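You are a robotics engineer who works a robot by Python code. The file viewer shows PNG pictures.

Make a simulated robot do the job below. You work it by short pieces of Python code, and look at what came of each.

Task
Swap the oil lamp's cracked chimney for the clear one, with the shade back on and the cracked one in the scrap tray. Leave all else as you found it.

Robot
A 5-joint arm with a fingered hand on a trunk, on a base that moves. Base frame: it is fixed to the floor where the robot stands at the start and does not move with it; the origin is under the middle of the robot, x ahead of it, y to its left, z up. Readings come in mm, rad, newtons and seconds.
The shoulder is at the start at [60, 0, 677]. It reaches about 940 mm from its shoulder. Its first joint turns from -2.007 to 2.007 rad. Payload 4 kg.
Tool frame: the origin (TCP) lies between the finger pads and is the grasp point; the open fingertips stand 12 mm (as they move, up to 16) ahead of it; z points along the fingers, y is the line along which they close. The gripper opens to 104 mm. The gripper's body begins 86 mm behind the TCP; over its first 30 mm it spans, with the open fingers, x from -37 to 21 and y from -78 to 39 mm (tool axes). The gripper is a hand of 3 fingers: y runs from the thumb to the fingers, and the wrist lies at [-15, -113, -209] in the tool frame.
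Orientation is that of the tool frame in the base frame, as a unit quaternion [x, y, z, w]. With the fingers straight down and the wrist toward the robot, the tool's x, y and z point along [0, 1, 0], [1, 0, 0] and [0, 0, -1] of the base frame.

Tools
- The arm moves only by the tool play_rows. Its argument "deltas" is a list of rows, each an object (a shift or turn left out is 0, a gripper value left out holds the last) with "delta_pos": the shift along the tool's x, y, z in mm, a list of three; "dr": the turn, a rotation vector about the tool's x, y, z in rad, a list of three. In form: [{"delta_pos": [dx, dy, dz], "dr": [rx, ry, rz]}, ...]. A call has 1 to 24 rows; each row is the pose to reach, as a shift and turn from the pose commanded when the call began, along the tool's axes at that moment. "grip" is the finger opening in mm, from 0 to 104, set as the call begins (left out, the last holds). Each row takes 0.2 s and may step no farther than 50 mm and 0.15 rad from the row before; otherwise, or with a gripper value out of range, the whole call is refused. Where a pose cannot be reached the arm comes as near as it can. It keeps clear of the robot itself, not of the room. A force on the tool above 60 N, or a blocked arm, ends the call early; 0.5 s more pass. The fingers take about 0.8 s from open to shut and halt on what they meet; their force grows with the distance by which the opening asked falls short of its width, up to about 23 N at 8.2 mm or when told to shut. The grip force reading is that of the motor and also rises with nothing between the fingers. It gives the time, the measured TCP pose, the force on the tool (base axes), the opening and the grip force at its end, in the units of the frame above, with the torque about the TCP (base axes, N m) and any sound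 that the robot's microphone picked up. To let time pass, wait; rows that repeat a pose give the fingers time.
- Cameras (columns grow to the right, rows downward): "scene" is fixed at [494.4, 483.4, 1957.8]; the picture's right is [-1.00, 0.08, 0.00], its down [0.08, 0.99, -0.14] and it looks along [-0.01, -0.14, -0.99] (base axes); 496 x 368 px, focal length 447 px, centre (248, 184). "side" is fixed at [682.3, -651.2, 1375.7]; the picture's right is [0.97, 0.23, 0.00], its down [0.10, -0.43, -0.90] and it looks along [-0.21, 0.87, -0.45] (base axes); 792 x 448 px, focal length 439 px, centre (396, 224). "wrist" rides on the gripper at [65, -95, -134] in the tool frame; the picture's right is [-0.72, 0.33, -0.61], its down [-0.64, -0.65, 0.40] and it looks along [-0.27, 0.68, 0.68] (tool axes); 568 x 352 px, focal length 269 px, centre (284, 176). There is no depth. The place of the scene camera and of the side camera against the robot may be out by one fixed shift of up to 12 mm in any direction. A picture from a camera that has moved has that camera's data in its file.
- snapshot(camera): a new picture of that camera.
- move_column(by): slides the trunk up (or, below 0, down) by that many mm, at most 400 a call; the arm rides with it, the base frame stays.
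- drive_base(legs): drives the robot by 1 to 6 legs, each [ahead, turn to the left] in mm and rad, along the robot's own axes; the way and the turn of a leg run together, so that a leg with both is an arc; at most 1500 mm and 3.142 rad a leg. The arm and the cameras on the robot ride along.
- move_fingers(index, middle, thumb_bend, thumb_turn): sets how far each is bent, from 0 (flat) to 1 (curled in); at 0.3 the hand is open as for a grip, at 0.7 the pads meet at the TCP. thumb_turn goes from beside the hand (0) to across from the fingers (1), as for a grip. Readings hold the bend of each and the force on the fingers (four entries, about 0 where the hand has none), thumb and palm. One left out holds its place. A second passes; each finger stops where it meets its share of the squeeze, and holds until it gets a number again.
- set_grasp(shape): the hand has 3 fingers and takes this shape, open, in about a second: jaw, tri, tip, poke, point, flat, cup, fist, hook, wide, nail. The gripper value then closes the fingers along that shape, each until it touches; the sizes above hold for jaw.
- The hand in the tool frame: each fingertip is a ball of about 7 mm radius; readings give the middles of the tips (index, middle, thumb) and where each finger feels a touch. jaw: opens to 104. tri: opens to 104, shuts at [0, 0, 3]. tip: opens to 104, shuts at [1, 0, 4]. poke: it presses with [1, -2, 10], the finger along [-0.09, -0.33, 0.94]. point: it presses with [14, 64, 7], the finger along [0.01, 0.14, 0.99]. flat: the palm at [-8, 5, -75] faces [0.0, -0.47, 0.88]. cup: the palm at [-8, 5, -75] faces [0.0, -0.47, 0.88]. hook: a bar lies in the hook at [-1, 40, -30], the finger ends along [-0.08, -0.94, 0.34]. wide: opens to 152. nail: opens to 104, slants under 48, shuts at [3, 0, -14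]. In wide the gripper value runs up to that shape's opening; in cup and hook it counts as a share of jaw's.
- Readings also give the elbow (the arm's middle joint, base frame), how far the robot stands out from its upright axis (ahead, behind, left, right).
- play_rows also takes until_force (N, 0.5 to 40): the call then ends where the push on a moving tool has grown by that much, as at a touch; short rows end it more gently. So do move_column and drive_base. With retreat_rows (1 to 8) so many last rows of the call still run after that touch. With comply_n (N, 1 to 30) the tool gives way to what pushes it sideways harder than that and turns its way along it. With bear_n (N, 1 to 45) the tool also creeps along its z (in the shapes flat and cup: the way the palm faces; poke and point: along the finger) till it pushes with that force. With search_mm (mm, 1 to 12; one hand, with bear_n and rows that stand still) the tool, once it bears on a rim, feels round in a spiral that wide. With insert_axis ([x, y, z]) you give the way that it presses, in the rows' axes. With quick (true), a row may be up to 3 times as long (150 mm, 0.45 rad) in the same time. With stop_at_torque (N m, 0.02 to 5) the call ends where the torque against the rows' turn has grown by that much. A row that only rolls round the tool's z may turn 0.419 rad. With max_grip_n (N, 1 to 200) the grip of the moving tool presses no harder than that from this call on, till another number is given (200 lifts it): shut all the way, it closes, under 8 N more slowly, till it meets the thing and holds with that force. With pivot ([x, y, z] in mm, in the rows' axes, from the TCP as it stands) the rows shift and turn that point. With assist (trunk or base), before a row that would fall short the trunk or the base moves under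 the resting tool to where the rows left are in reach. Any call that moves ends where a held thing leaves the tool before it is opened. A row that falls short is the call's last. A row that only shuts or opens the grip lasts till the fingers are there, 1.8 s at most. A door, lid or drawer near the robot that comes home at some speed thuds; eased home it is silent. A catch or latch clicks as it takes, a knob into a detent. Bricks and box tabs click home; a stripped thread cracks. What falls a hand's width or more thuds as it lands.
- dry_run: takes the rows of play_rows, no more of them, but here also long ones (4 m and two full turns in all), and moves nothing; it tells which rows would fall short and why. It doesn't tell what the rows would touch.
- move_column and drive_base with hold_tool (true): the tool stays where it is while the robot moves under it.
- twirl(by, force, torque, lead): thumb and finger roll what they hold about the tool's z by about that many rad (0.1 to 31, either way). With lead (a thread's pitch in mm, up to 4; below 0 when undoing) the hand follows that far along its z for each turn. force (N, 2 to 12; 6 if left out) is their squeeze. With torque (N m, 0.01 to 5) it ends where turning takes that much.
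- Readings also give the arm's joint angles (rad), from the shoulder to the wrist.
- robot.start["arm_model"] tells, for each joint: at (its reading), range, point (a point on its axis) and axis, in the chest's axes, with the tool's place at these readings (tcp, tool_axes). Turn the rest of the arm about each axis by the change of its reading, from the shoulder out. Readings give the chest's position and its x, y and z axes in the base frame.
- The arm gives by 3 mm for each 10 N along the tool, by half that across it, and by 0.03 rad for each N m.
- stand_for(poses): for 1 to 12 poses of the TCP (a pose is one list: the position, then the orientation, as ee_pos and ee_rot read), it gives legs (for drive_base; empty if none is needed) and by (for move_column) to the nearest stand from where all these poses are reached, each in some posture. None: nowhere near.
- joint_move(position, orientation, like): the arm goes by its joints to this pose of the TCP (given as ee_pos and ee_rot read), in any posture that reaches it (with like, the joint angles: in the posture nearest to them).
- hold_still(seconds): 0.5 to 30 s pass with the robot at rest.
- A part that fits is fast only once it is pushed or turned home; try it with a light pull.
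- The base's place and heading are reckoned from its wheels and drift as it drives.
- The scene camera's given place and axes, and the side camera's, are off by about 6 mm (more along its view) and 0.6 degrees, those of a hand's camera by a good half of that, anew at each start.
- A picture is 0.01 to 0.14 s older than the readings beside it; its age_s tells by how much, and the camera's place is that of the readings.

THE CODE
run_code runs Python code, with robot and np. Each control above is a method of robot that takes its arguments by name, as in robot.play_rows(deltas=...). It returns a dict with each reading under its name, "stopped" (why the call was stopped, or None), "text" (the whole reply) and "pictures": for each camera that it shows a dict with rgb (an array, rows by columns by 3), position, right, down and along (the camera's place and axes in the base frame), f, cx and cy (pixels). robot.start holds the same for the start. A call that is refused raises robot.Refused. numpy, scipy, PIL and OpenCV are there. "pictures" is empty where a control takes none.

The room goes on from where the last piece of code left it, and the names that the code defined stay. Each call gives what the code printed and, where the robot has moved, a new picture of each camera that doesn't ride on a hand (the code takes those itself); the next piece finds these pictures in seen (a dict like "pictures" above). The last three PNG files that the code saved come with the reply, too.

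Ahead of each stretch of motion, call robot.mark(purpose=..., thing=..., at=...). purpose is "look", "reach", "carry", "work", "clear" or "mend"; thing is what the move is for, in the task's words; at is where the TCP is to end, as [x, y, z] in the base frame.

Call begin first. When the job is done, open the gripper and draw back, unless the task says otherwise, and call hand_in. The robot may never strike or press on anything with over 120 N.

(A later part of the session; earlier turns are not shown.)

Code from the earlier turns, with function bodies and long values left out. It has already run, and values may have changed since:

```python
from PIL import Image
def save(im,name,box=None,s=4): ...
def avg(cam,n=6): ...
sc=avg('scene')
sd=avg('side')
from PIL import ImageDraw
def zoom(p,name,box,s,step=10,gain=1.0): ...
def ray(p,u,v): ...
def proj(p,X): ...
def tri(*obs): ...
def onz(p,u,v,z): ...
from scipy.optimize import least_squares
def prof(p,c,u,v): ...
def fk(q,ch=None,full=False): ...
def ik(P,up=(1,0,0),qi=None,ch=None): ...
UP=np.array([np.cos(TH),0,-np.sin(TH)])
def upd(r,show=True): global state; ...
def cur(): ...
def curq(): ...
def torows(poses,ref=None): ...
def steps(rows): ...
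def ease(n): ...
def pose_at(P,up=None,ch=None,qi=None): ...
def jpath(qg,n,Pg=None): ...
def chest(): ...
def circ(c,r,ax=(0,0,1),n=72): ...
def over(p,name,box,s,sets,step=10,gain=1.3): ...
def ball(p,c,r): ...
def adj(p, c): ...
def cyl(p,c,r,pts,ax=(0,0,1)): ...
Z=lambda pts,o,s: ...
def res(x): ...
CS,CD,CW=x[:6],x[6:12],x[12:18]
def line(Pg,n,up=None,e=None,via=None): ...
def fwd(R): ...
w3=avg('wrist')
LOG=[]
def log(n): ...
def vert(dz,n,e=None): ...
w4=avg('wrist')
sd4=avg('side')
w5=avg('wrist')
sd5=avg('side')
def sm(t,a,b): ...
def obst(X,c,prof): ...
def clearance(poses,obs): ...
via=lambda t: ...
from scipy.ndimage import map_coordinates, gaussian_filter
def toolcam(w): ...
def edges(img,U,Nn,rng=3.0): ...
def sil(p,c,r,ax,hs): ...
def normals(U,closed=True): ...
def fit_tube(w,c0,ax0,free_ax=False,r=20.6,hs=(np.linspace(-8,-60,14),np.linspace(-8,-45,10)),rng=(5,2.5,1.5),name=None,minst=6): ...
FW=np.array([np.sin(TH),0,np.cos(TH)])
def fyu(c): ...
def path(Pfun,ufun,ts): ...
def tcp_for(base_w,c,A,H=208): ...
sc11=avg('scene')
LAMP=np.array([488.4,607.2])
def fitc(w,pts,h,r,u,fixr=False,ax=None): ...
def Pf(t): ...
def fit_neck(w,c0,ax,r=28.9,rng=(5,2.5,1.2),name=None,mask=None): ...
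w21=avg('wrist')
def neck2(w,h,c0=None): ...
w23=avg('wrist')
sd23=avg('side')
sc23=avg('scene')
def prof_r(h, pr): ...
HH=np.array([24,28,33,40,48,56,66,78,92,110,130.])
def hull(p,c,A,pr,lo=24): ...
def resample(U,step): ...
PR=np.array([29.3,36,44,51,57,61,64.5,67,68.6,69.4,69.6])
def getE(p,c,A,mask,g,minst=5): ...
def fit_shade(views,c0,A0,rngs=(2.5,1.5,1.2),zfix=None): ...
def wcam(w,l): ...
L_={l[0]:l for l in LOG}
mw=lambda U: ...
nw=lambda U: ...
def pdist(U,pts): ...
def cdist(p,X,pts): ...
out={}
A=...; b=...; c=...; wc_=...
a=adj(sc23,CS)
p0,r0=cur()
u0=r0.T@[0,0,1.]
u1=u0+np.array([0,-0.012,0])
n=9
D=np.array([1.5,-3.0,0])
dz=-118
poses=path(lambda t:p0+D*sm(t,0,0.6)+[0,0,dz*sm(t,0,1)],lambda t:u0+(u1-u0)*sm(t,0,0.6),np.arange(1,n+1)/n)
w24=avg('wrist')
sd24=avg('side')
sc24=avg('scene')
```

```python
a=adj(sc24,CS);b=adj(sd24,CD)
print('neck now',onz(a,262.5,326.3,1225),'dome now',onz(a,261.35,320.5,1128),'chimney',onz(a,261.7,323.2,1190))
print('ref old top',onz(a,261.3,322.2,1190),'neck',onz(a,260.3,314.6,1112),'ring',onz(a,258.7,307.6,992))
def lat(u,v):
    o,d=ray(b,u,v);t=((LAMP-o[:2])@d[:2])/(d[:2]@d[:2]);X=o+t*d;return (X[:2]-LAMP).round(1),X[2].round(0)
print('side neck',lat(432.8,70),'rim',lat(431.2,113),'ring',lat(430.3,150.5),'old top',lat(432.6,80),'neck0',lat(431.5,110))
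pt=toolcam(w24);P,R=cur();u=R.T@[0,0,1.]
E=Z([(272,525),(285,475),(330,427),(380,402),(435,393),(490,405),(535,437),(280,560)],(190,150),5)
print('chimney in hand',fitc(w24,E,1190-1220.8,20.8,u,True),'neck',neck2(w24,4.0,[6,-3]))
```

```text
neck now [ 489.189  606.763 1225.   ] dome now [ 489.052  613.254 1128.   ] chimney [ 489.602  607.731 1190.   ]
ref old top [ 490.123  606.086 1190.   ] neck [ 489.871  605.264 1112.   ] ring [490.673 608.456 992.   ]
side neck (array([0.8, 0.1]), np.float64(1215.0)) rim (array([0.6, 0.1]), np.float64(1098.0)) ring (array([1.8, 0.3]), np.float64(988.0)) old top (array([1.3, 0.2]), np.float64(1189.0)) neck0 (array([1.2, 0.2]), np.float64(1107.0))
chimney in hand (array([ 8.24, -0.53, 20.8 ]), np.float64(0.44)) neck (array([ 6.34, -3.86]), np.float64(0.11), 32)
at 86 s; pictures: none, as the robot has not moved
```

```python
p0,r0=cur();u=r0.T@[0,0,1.];n=11
rows=[{'delta_pos':(r0.T@(np.array([1.0,-0.5,0])*sm(t,0,0.25)+[0,0,-89.5*sm(t,0,1)])).round(2).tolist()} for t in np.arange(1,n+1)/n]
upd(robot.play_rows(deltas=rows));log('shade +22b')
w25=avg('wrist');sd25=avg('side');sc25=avg('scene');print(neck2(w25,4.0,[6,-3]))
I=Image.new('RGB',(1600,1000))
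for i,w in enumerate((w4,w25)):
    J=zoom(w,'a.png',(190,110,390,352),4,gain=1.5);I.paste(J,(i*800,0))
I.save('a.png')
I=Image.new('RGB',(1440,960))
for i,w in enumerate((sd4,sd25)):
    J=zoom(w,'b.png',(400,90,460,170),12,gain=1.3);I.paste(J,(i*720,0))
I.save('b.png')
zoom(sc25,'c.png',(200,250,320,360),8,gain=1.3)
```

```text
{'stopped': None, 'clock': 88.3, 'ee_pos': [492.2, 601.1, 1131.2], 'ee_rot': [0.61, 0.671, 0.279, -0.315], 'contact_force': [1.4, 0.8, -2.7], 'moment': [-0.03, -0.01, 0.0], 'width': 49.7, 'grasp_force': 12.7, 'finger forces': [6.8, 5.1, 0.0, 0.0, 11.9, 0.1], 'fingertips': [[4.0, 31.6, 4.2], [-10.7, 31.8, 4.3], [0.4, -35.0, 3.4]], 'chest position': [1.2, -0.0, 1100.4]}
['touch: [[5.5, 27.8, 3.5], [-9.1, 27.0, 5.8], [0.7, -29.7, 4.5]]']
shade +22b read [ 492.2  601.1 1131.2] fk [ 491.122  601.226 1131.625] up [ 0.764 -0.01  -0.646] [ 0.765 -0.012 -0.644]
(array([ 4.43, -5.06]), np.float64(0.34), 25)
at 88 s; pictures: scene, side, a.png, b.png, c.png
```

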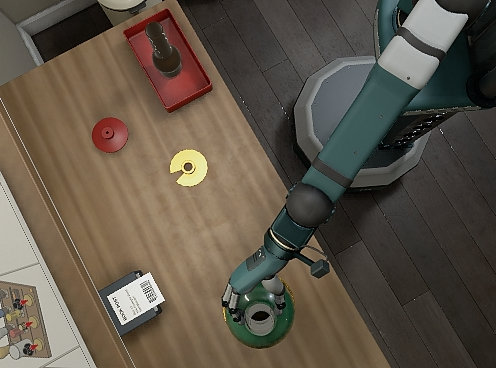

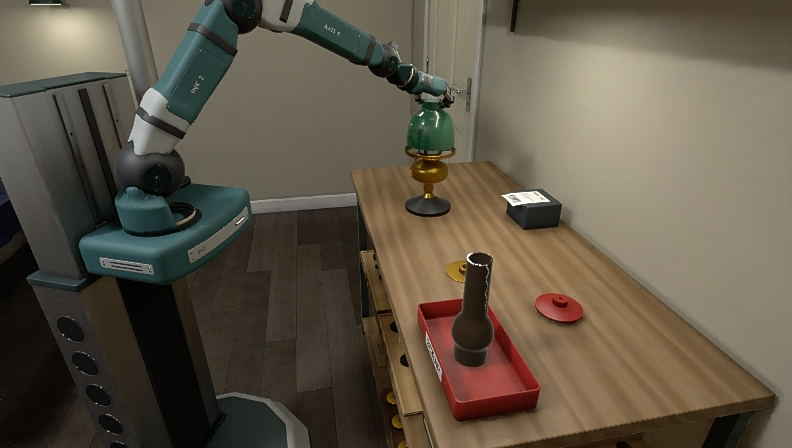

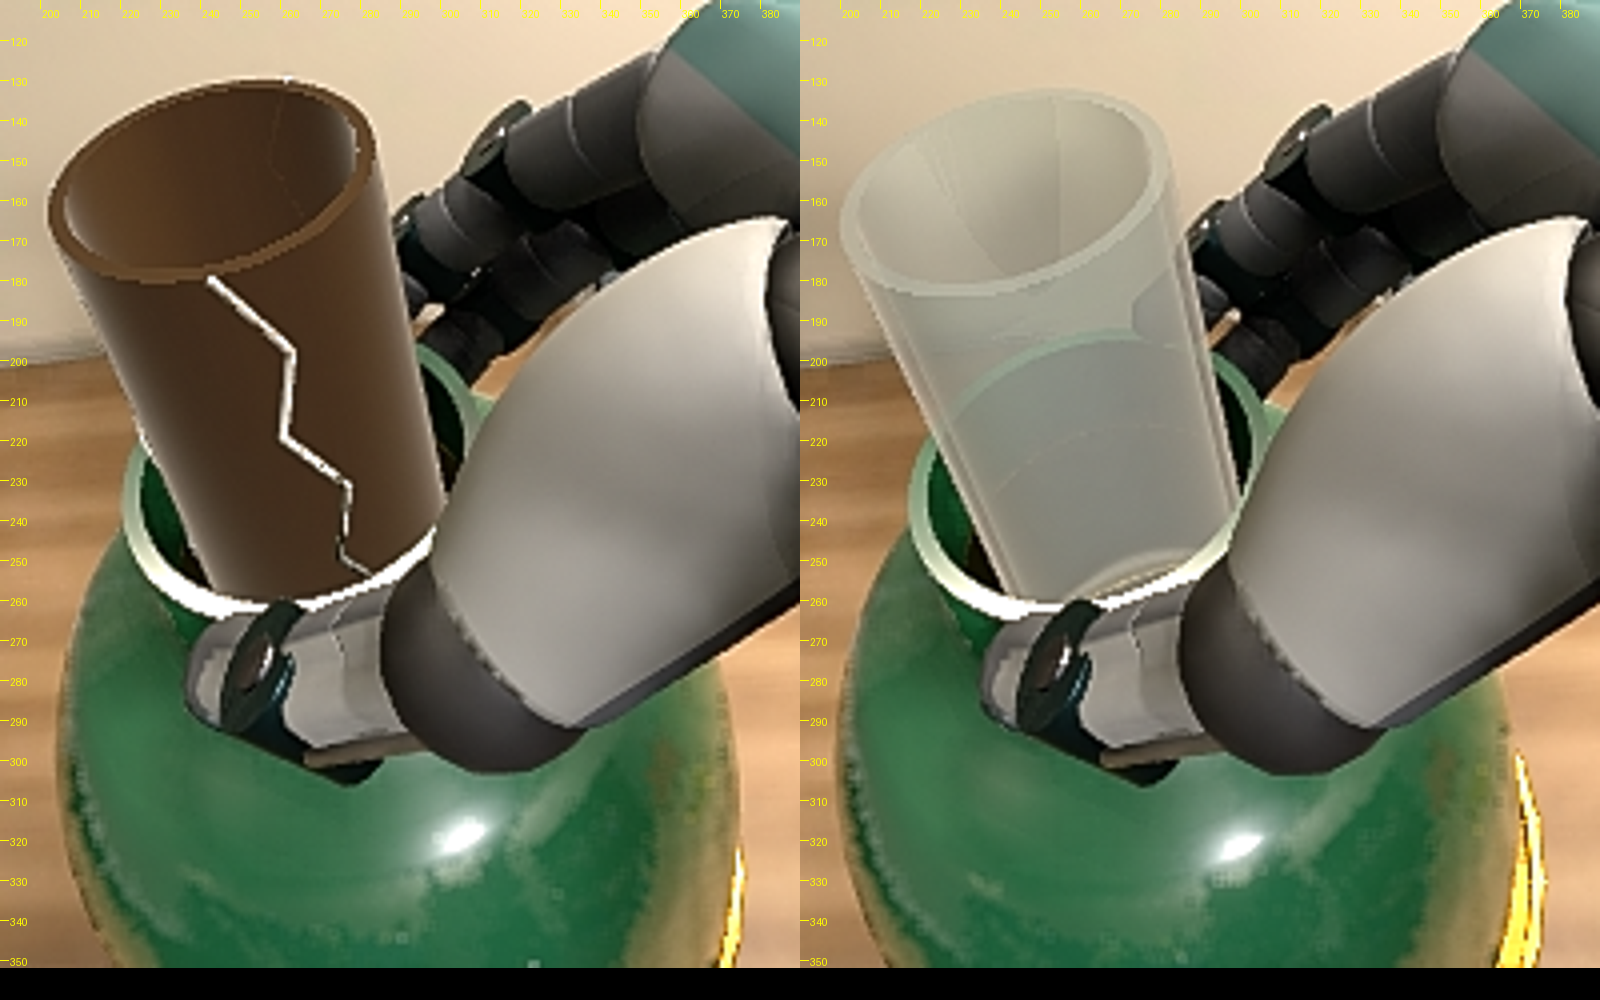

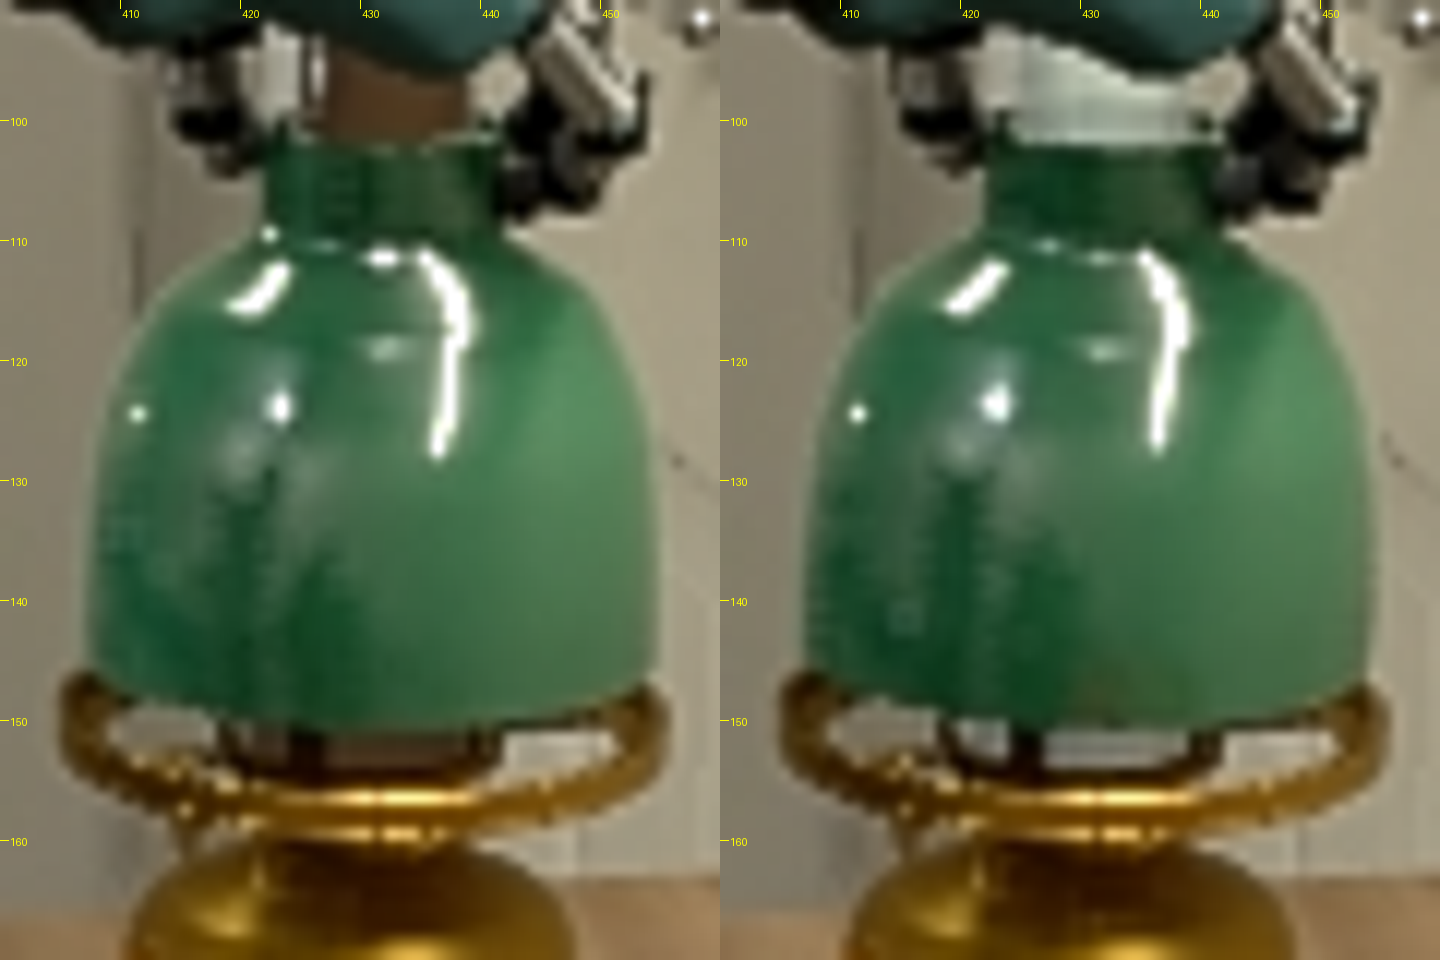

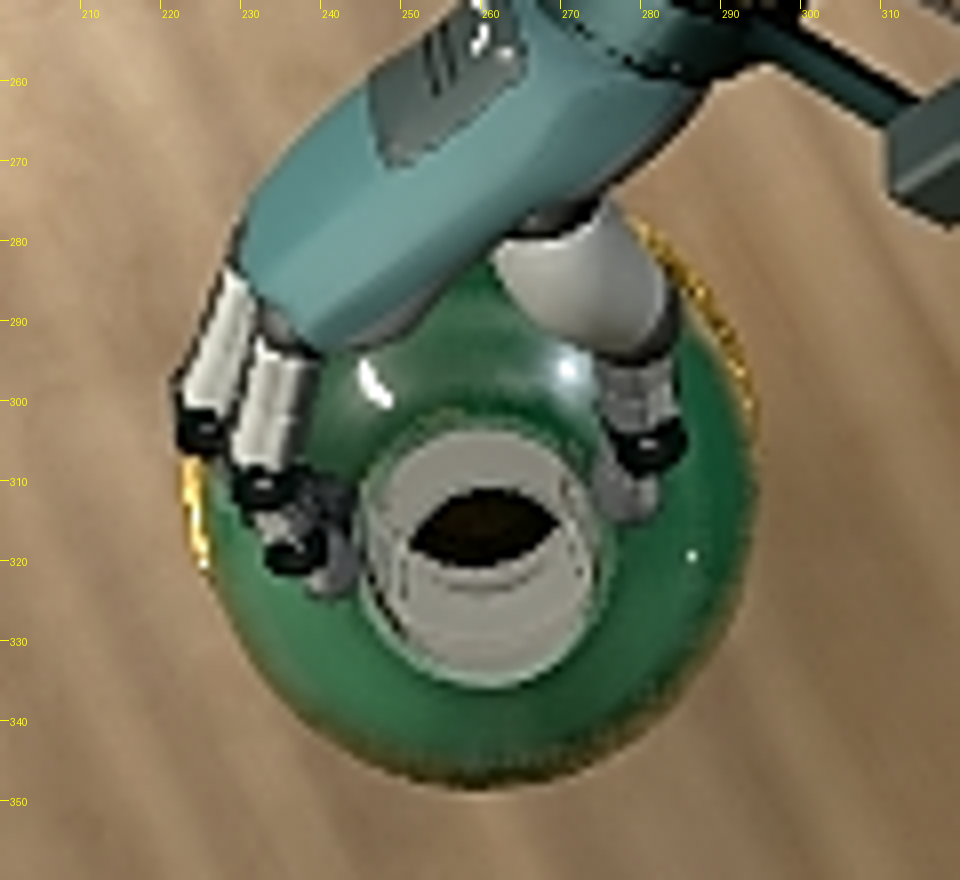

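```python
P,R=cur();u=R.T@[0,0,1.];f_=FW-u*(FW@u);y_=np.array([0,1.,0])-u*u[1]
rows=[]
for k in range(1,13):
    dz=2.5*k
    rows.append({'delta_pos':(-u*dz+f_*(-3.6*sm(dz,0,7)+2.0*sm(dz,17,25))+y_*(0.3*sm(dz,0,7))).round(2).tolist()})
upd(robot.play_rows(deltas=rows,until_force=4.0));log('shade seated?')
w26=avg('wrist');sd26=avg('side');sc26=avg('scene')
I=Image.new('RGB',(1600,1100))
for i,w in enumerate((w3,w26)):
    J=zoom(w,'a.png',(185,80,385,352),4,gain=1.5);I.paste(J,(i*800,0))
I.save('a.png')
I=Image.new('RGB',(1440,960))
for i,w in enumerate((sd,sd26)):
    J=zoom(w,'b.png',(400,90,460,170),12,gain=1.3);I.paste(J,(i*720,0))
I.save('b.png')
I=Image.new('RGB',(1600,900))
for i,w in enumerate((sc,sc26)):
    J=zoom(w,'c.png',(215,262,303,358),9,gain=1.3);I.paste(J,(i*800,0))
I.save('c.png')
```

```text
{'stopped': "stopped in row 9: the force on the tool changed by as much as was asked; the commanded pose now lies on the row's line, as far along as the tool got", 'clock': 90.6, 'ee_pos': [492.7, 598.4, 1116.2], 'ee_rot': [0.611, 0.671, 0.281, -0.314], 'contact_force': [-2.6, 0.0, 0.7], 'moment': [0.01, -0.05, 0.06], 'width': 49.7, 'grasp_force': 12.7, 'finger forces': [6.2, 4.4, 0.0, 0.1, 12.3, 0.0], 'fingertips': [[6.0, 32.0, 3.6], [-10.4, 29.8, 3.9], [-1.3, -34.7, 3.4]], 'chest position': [0.8, -0.2, 1100.4]}
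['touch: [[6.0, 26.7, 4.4], [-10.2, 25.7, 6.3], [1.2, -29.9, 4.0]]', "stopped in row 9: the force on the tool changed by as much as was asked; the commanded pose now lies on the row's line, as far along as the tool got"]
shade seated? read [ 492.7  598.4 1116.2] fk [ 492.956  597.6   1116.264] up [ 0.764 -0.007 -0.645] [ 0.764 -0.007 -0.645]
at 91 s; pictures: scene, side, a.png, b.png, c.png
```

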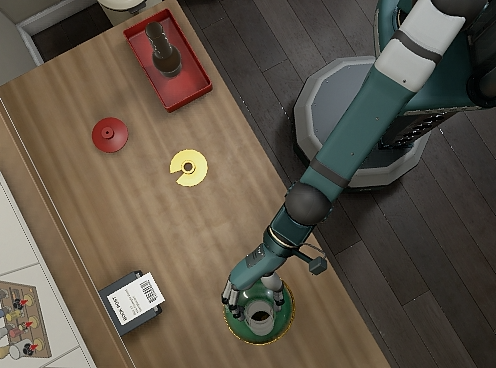

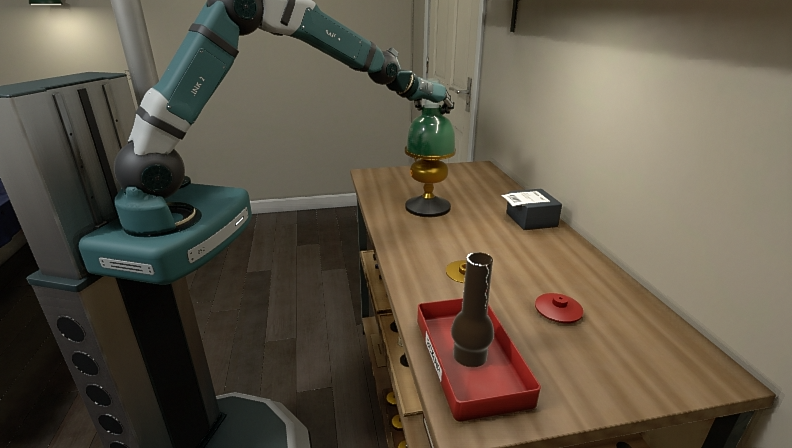

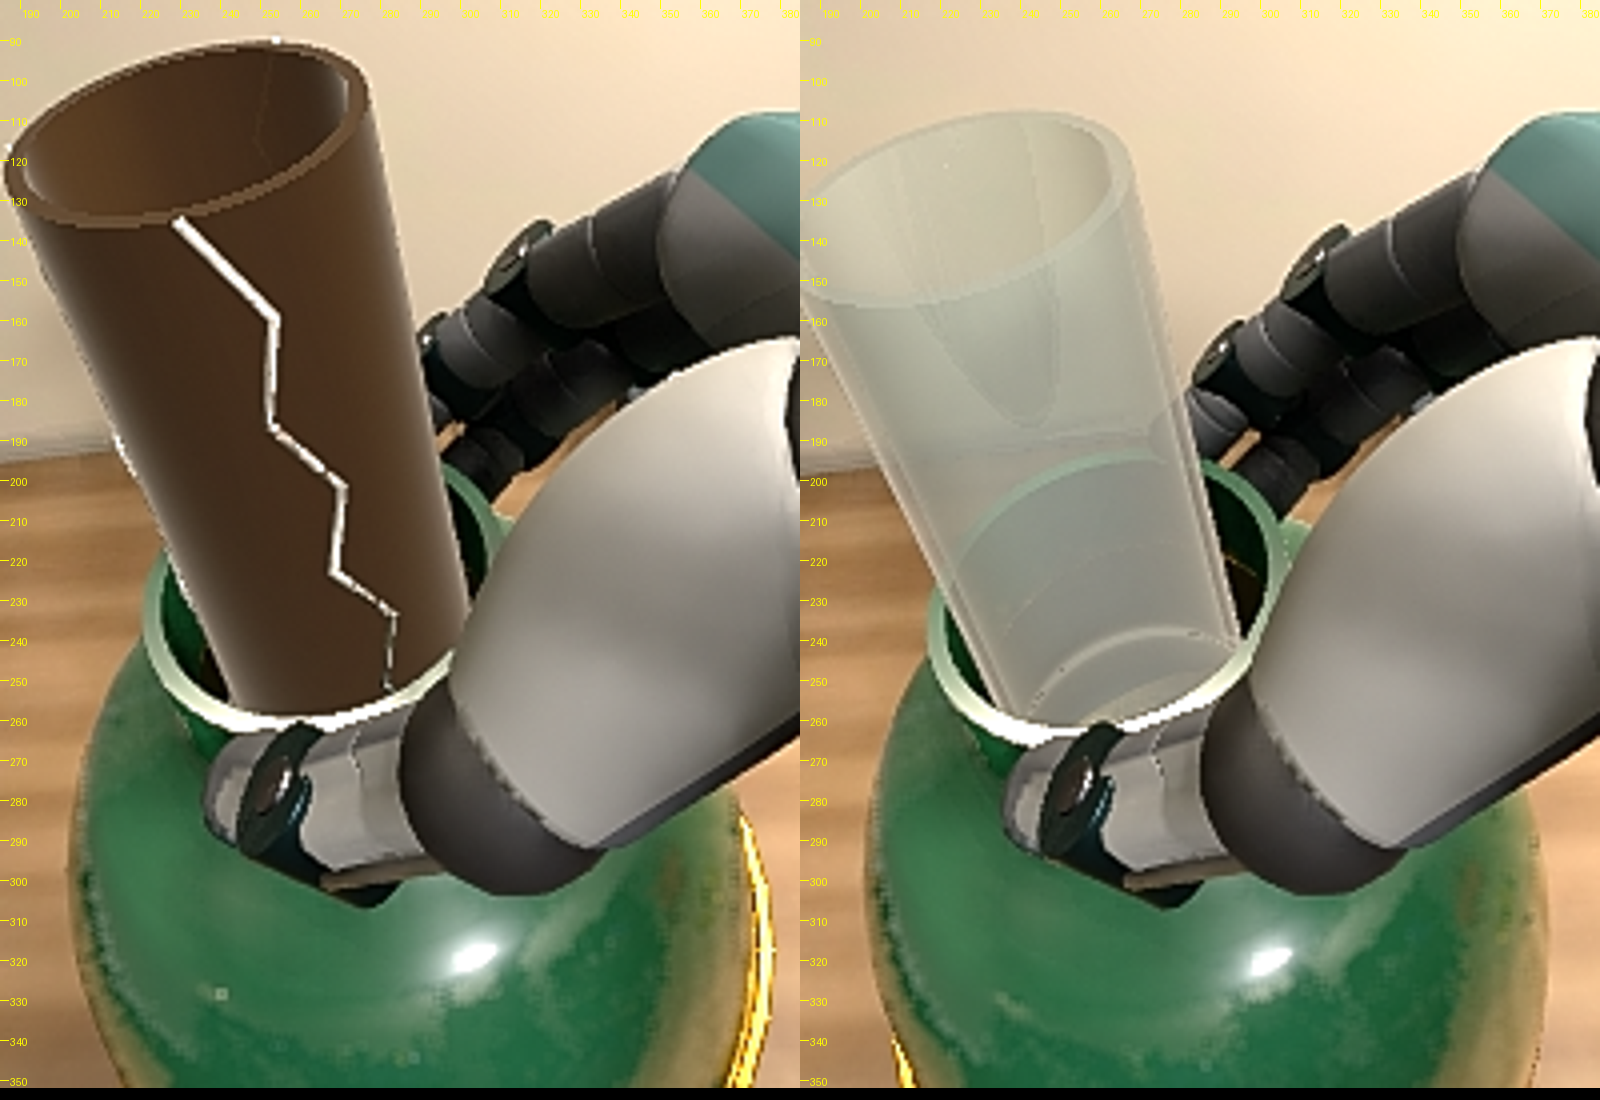

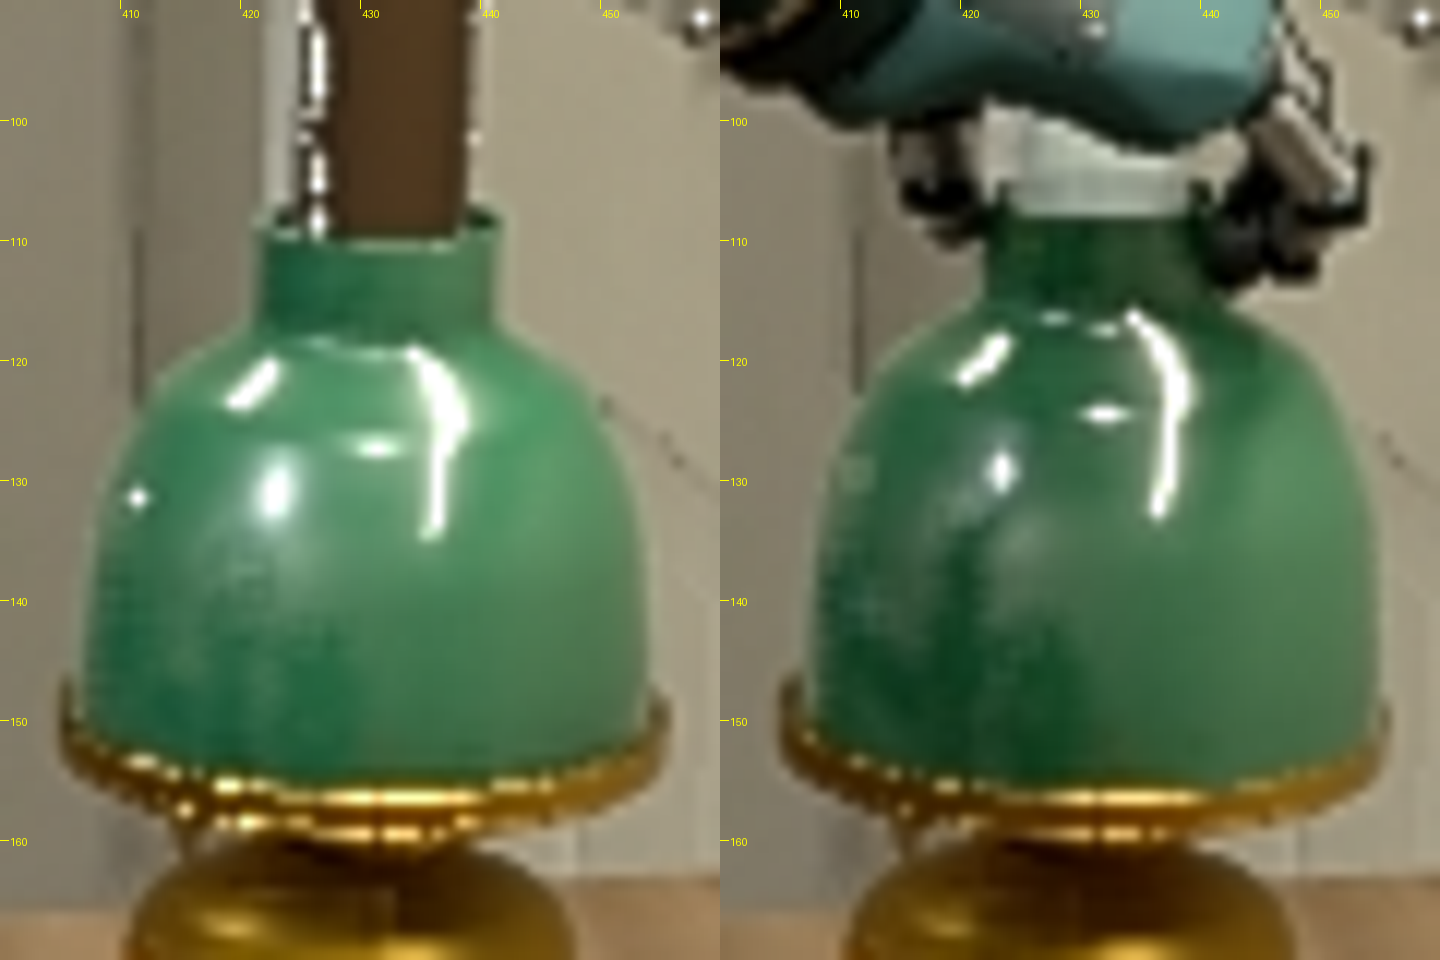

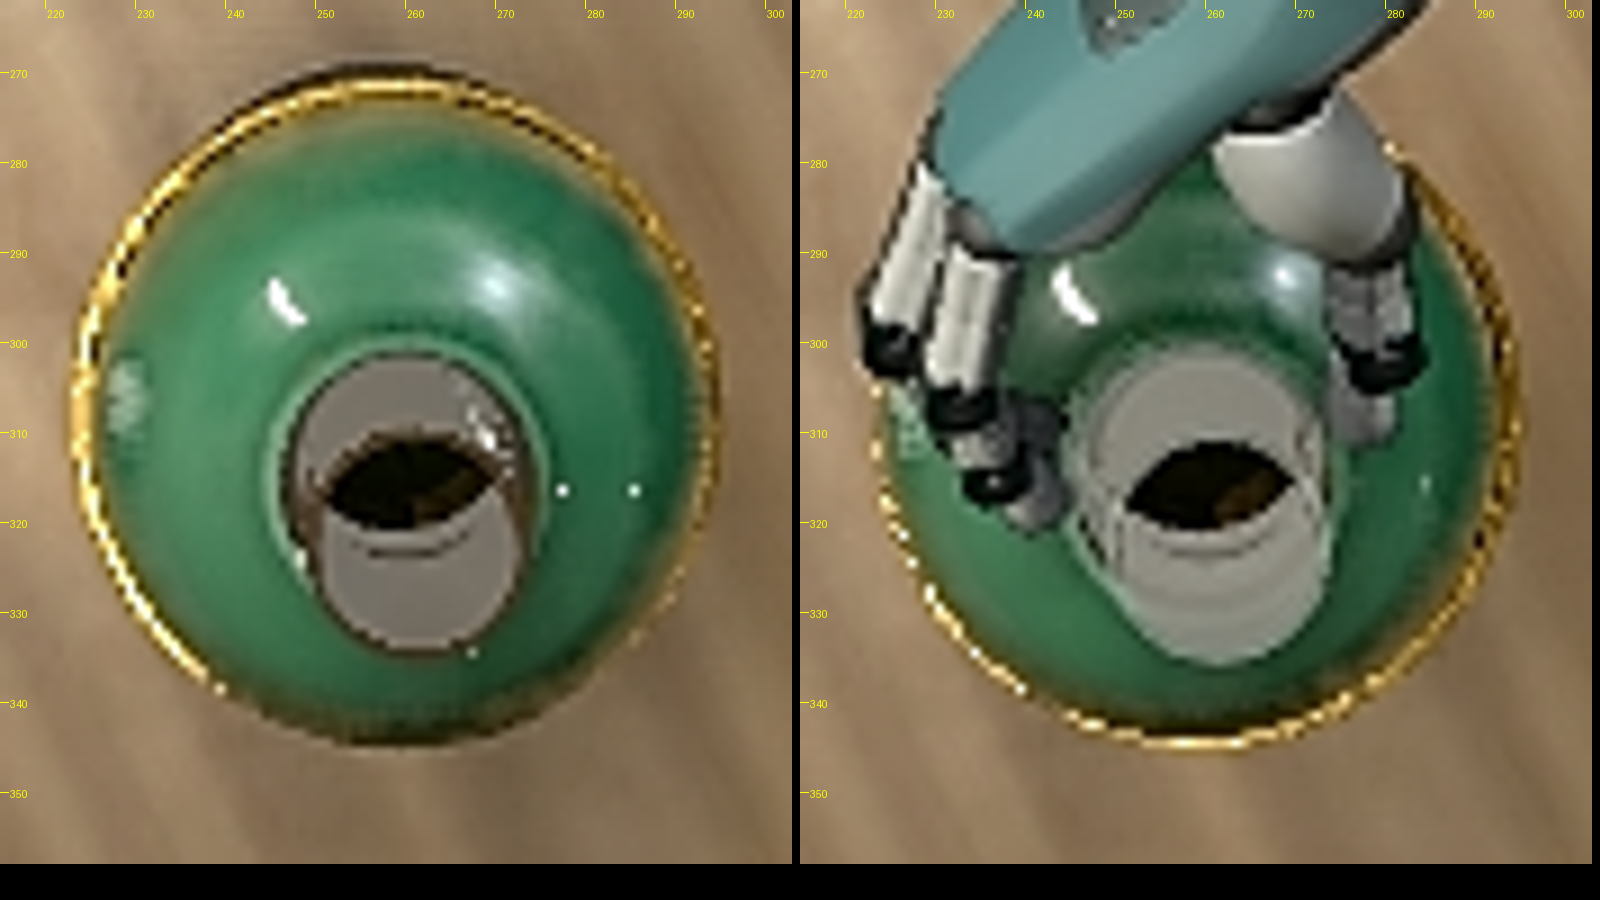

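```python
import matplotlib
matplotlib.use('Agg')
import matplotlib.pyplot as plt
def profl(p,a,b,wd=2,n=200):
    a=np.array(a,float);b=np.array(b,float);d=(b-a)/np.linalg.norm(b-a);nn=np.array([-d[1],d[0]]);t=np.linspace(0,np.linalg.norm(b-a),n);o=0
    for s in np.linspace(-wd,wd,5):
        P=a+t[:,None]*d+s*nn;o=o+np.stack([map_coordinates(np.asarray(p['rgb'],float)[...,c],[P[:,1]-.5,P[:,0]-.5],order=1) for c in range(3)],1)
    return a+t[:,None]*d,o/5
fig,ax=plt.subplots(3,3,figsize=(16,12))
for nm,p in(('seated0',sc),('hang',sc25),('now',sc26),('bare',sc11)):
    for j,(a,b,k) in enumerate([((259.5,334),(259.5,354),1),((216,313),(234,313),0),((284,313),(302,313),0)]):
        X,v=profl(p,a,b);ax[0,j].plot(X[:,k],v[:,0]/v[:,0].max(),label=nm);ax[0,j].legend();ax[0,j].grid(True)
for nm,p in(('seated0',sd),('hang0',sd4),('hang',sd25),('now',sd26)):
    for j,(a,b,k) in enumerate([((402,140),(412,140),0),((450,140),(460,140),0),((425,100),(425,115),1)]):
        X,v=profl(p,a,b,wd=2 if j<2 else .5);ax[1,j].plot(X[:,k],v[:,0]/v[:,0].max(),label=nm);ax[1,j].legend();ax[1,j].grid(True)
for nm,p in(('seated0',w3),('hang0',w4),('hang',w25),('now',w26),('table',w21)):
    for j,(a,b,k) in enumerate([((194,298),(210,298),0),((360,305),(382,305),0),((212,235),(230,235),0)]):
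        X,v=profl(p,a,b);ax[2,j].plot(X[:,k],v[:,0]/v[:,0].max(),label=nm);ax[2,j].legend();ax[2,j].grid(True)
plt.tight_layout();plt.savefig('a.png',dpi=90)
for nm,w,h,r_ in(('w3',w3,82,20.6),('w25',w25,58,21.),('w26',w26,74,21.)):
    l=L_['shade grasp'] if nm=='w3' else LOG[-2] if nm=='w25' else LOG[-1];u=l[4].T@[0,0,1.]
    c0={'w3':(5.3,-1),'w25':(6,-3),'w26':(10,-4)}[nm]
    c_,A_,e=fit_tube(w,UP*h+FW*c0[0]+[0,c0[1],0],u,False,r=r_,rng=(4,2,1.2),minst=1.5,name='b.png',hs=(np.linspace(-8,-40,14),np.linspace(-8,-30,10)));print(nm,fyu(c_),fyu(c_-A_*(c_@UP)),e,l[3]+l[4]@c_)
```

```text
Traceback (most recent call last):
  File "code49", line 2, in <module>
    import matplotlib
ModuleNotFoundError: No module named 'matplotlib'
at 91 s; pictures: none, as the robot has not moved
```

```python
def profl(p,a,b,wd=2,n=200):
    a=np.array(a,float);b=np.array(b,float);d=(b-a)/np.linalg.norm(b-a);nn=np.array([-d[1],d[0]]);t=np.linspace(0,np.linalg.norm(b-a),n);o=0
    for s in np.linspace(-wd,wd,5):
        P=a+t[:,None]*d+s*nn;o=o+np.stack([map_coordinates(np.asarray(p['rgb'],float)[...,c],[P[:,1]-.5,P[:,0]-.5],order=1) for c in range(3)],1)
    return a+t[:,None]*d,o/5
I=Image.new('RGB',(1500,1050),'white');d=ImageDraw.Draw(I);cols=['black','red','blue','green','magenta']
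def panel(i,j,items,a,b,k,wd=2):
    x0,y0=j*500+10,i*350+10
    for g in range(int(a[k]),int(b[k])+1):
        x=x0+480*(g-a[k])/(b[k]-a[k]);d.line([(x,y0),(x,y0+310)],fill=(220,220,220))
        if g%2==0: d.text((x-8,y0+313),str(g),fill='black')
    for n_,(nm,p) in enumerate(items):
        X,v=profl(p,a,b,wd);v=v[:,0]/np.asarray(p['rgb'])[...,0].mean()/2.4
        d.line([(x0+480*(xx-a[k])/(b[k]-a[k]),y0+310*(1-min(vv,1))) for xx,vv in zip(X[:,k],v)],fill=cols[n_],width=2);d.text((x0,y0+12*n_),nm,fill=cols[n_])
for j,s in enumerate([((259.5,334),(259.5,354),1),((218,318),(236,318),0),((284,313),(302,313),0)]): panel(0,j,(('seated0',sc),('hang',sc25),('now',sc26),('bare',sc11)),*s)
for j,s in enumerate([((402,140),(412,140),0),((450,140),(460,140),0),((423,100),(423,115),1)]): panel(1,j,(('seated0',sd),('hang',sd25),('now',sd26),('hang0',sd4)),*s)
for j,s in enumerate([((194,298),(210,298),0),((360,305),(382,305),0),((212,235),(230,235),0)]): panel(2,j,(('seated0',w3),('hang',w25),('now',w26),('hang0',w4),('table',w21)),*s)
I.save('a.png')
for nm,w,h,r_ in(('w3',w3,82,20.6),('w25',w25,58,21.),('w26',w26,74,21.)):
    l=L_['shade grasp'] if nm=='w3' else LOG[-2] if nm=='w25' else LOG[-1];u=l[4].T@[0,0,1.]
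    c0={'w3':(5.3,-1),'w25':(6,-3),'w26':(10,-4)}[nm]
    c_,A_,e=fit_tube(w,UP*h+FW*c0[0]+[0,c0[1],0],u,False,r=r_,rng=(4,2,1.2),minst=1.5,name='b.png',hs=(np.linspace(-8,-40,14),np.linspace(-8,-30,10)));print(nm,fyu(c_),fyu(c_-A_*(c_@UP)),e,l[3]+l[4]@c_)
```

```text
w3 [ 5.18 -1.28 81.79] [ 5.35 -0.62  0.  ] 0.21 [ 487.943  606.303 1189.343]
w25 [ 6.77 -2.59 57.98] [ 6.84 -1.9   0.  ] 0.13 [ 488.553  607.844 1189.628]
w26 [11.3  -2.93 73.11] [11.5  -2.39  0.  ] 0.32 [ 489.47   608.812 1189.361]
at 91 s; pictures: a.png, b.png
```

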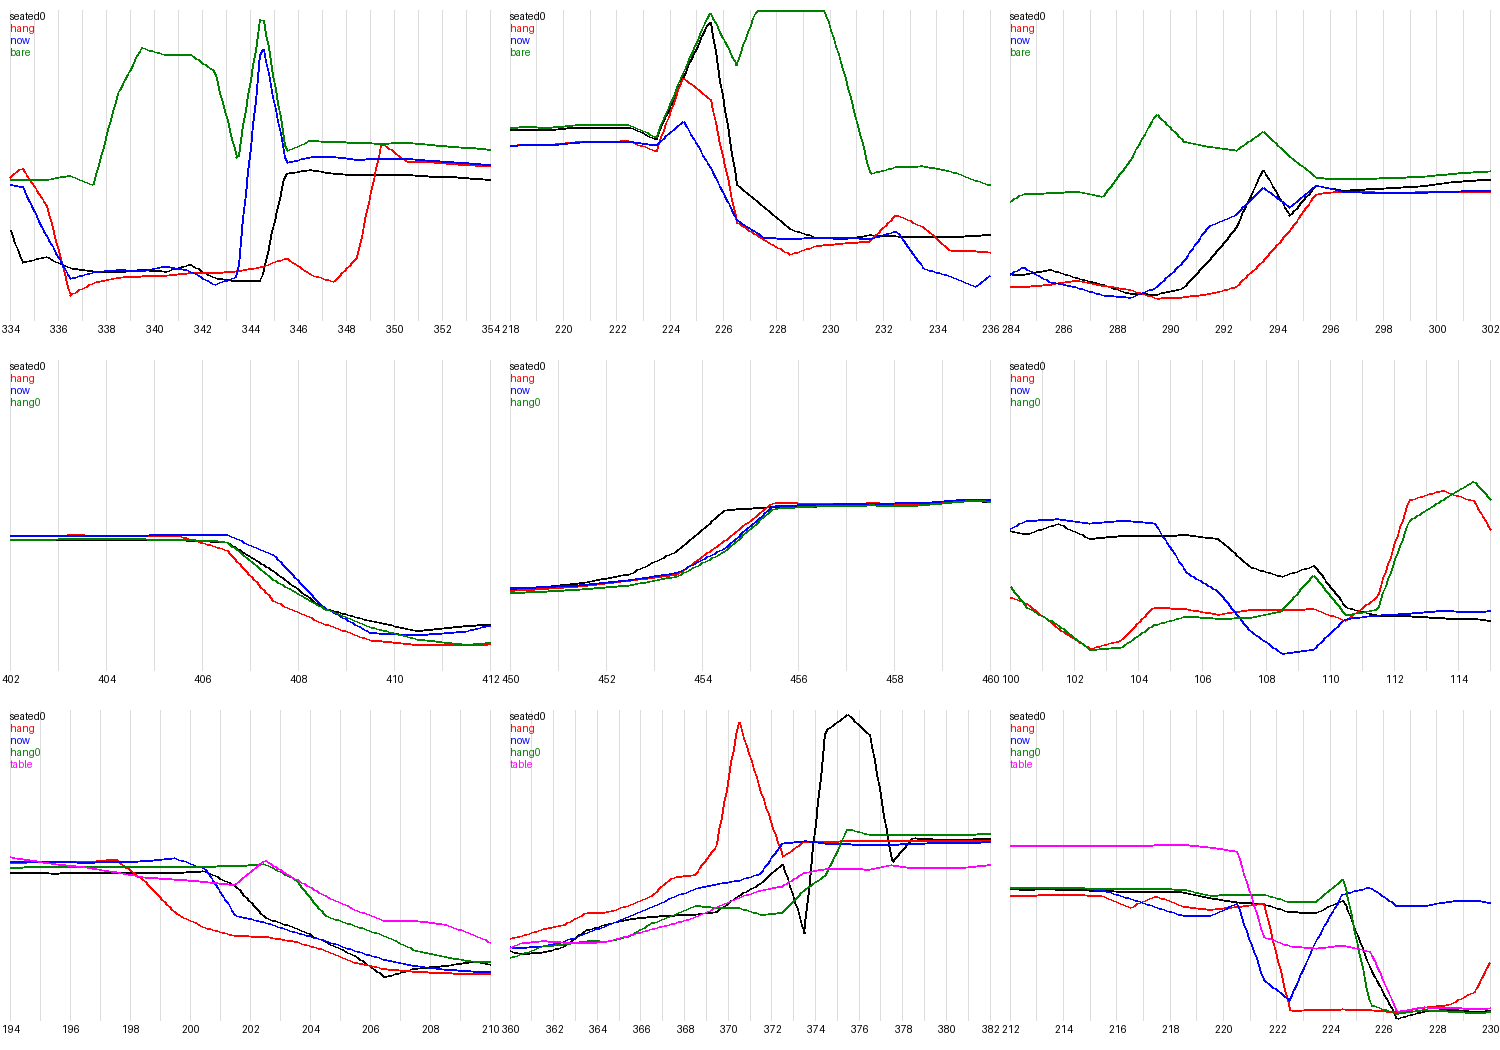

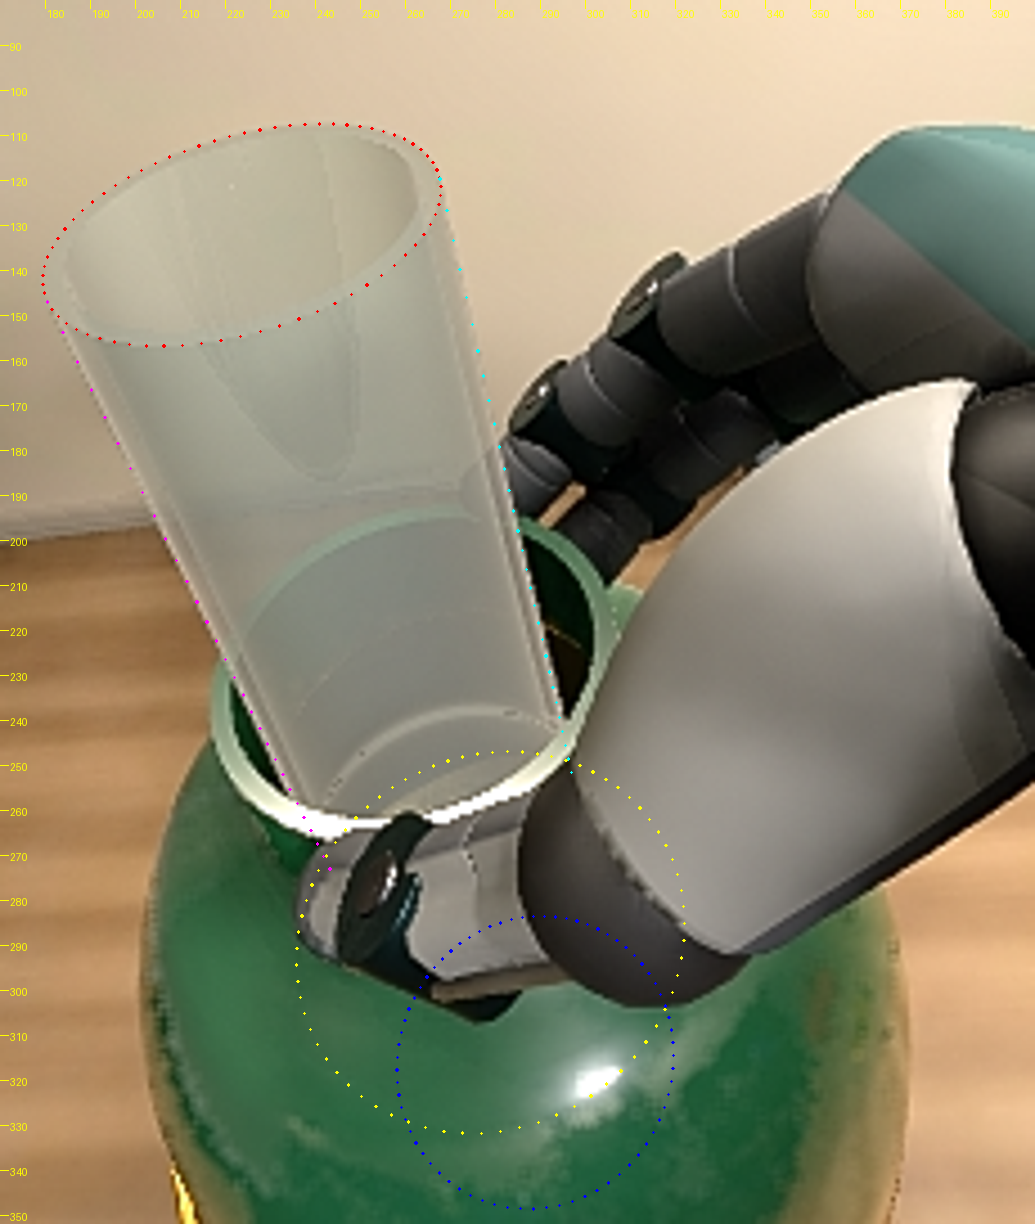

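```python
P,R=cur();u=R.T@[0,0,1.];f_=FW-u*(FW@u);y_=np.array([0,1.,0])-u*u[1]
robot.mark(purpose='mend',thing='shade',at=[490.5,601.5,1108])
rows=[{'delta_pos':(u*4.5*sm(t,0,0.6)+(f_*3.0-y_*0.3)*sm(t,0.2,1)).round(2).tolist()} for t in np.arange(1,5)/4]
upd(robot.play_rows(deltas=rows));log('shade unloaded')
w27=avg('wrist');sd27=avg('side');sc27=avg('scene')
I=Image.new('RGB',(1500,1050),'white');d=ImageDraw.Draw(I)
for j,s in enumerate([((259.5,334),(259.5,354),1),((218,318),(236,318),0),((284,313),(302,313),0)]): panel(0,j,(('seated0',sc),('hang',sc25),('lip',sc26),('now',sc27)),*s)
for j,s in enumerate([((402,140),(412,140),0),((450,140),(460,140),0),((423,100),(423,115),1)]): panel(1,j,(('seated0',sd),('hang',sd25),('lip',sd26),('now',sd27)),*s)
for j,s in enumerate([((194,298),(210,298),0),((360,305),(382,305),0),((212,235),(230,235),0)]): panel(2,j,(('seated0',w3),('hang',w25),('lip',w26),('now',w27)),*s)
I.save('a.png')
l=LOG[-1];u=l[4].T@[0,0,1.]
c_,A_,e=fit_tube(w27,UP*69+FW*8+[0,-2,0],u,False,r=21,rng=(4,2,1.2),minst=1.5,name='b.png',hs=(np.linspace(-8,-40,14),np.linspace(-8,-30,10)));print(fyu(c_),fyu(c_-A_*(c_@UP)),e,l[3]+l[4]@c_)
I=Image.new('RGB',(1600,900))
for i,w in enumerate((sc,sc27)):
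    J=zoom(w,'c.png',(215,262,303,358),9,gain=1.3);I.paste(J,(i*800,0))
I.save('c.png')
```

```text
{'stopped': None, 'clock': 91.6, 'ee_pos': [492.5, 600.3, 1119.1], 'ee_rot': [0.611, 0.67, 0.279, -0.315], 'contact_force': [-0.2, 0.5, -3.3], 'moment': [0.0, -0.01, 0.01], 'width': 49.4, 'grasp_force': 13.1, 'finger forces': [7.0, 4.7, 0.0, 0.0, 11.8, 0.1], 'fingertips': [[6.0, 32.0, 3.6], [-10.4, 31.5, 4.5], [-0.8, -36.1, 2.9]], 'chest position': [1.2, -0.0, 1100.4]}
['touch: [[6.0, 27.3, 4.3], [-8.9, 25.8, 6.3], [1.0, -29.6, 3.1]]']
shade unloaded read [ 492.5  600.3 1119.1] fk [ 492.017  599.973 1119.946] up [ 0.764 -0.011 -0.646] [ 0.764 -0.011 -0.645]
[ 8.66 -3.03 69.6 ] [ 8.82 -2.29  0.  ] 0.18 [ 488.874  608.532 1189.558]
at 92 s; pictures: scene, side, a.png, b.png, c.png
```

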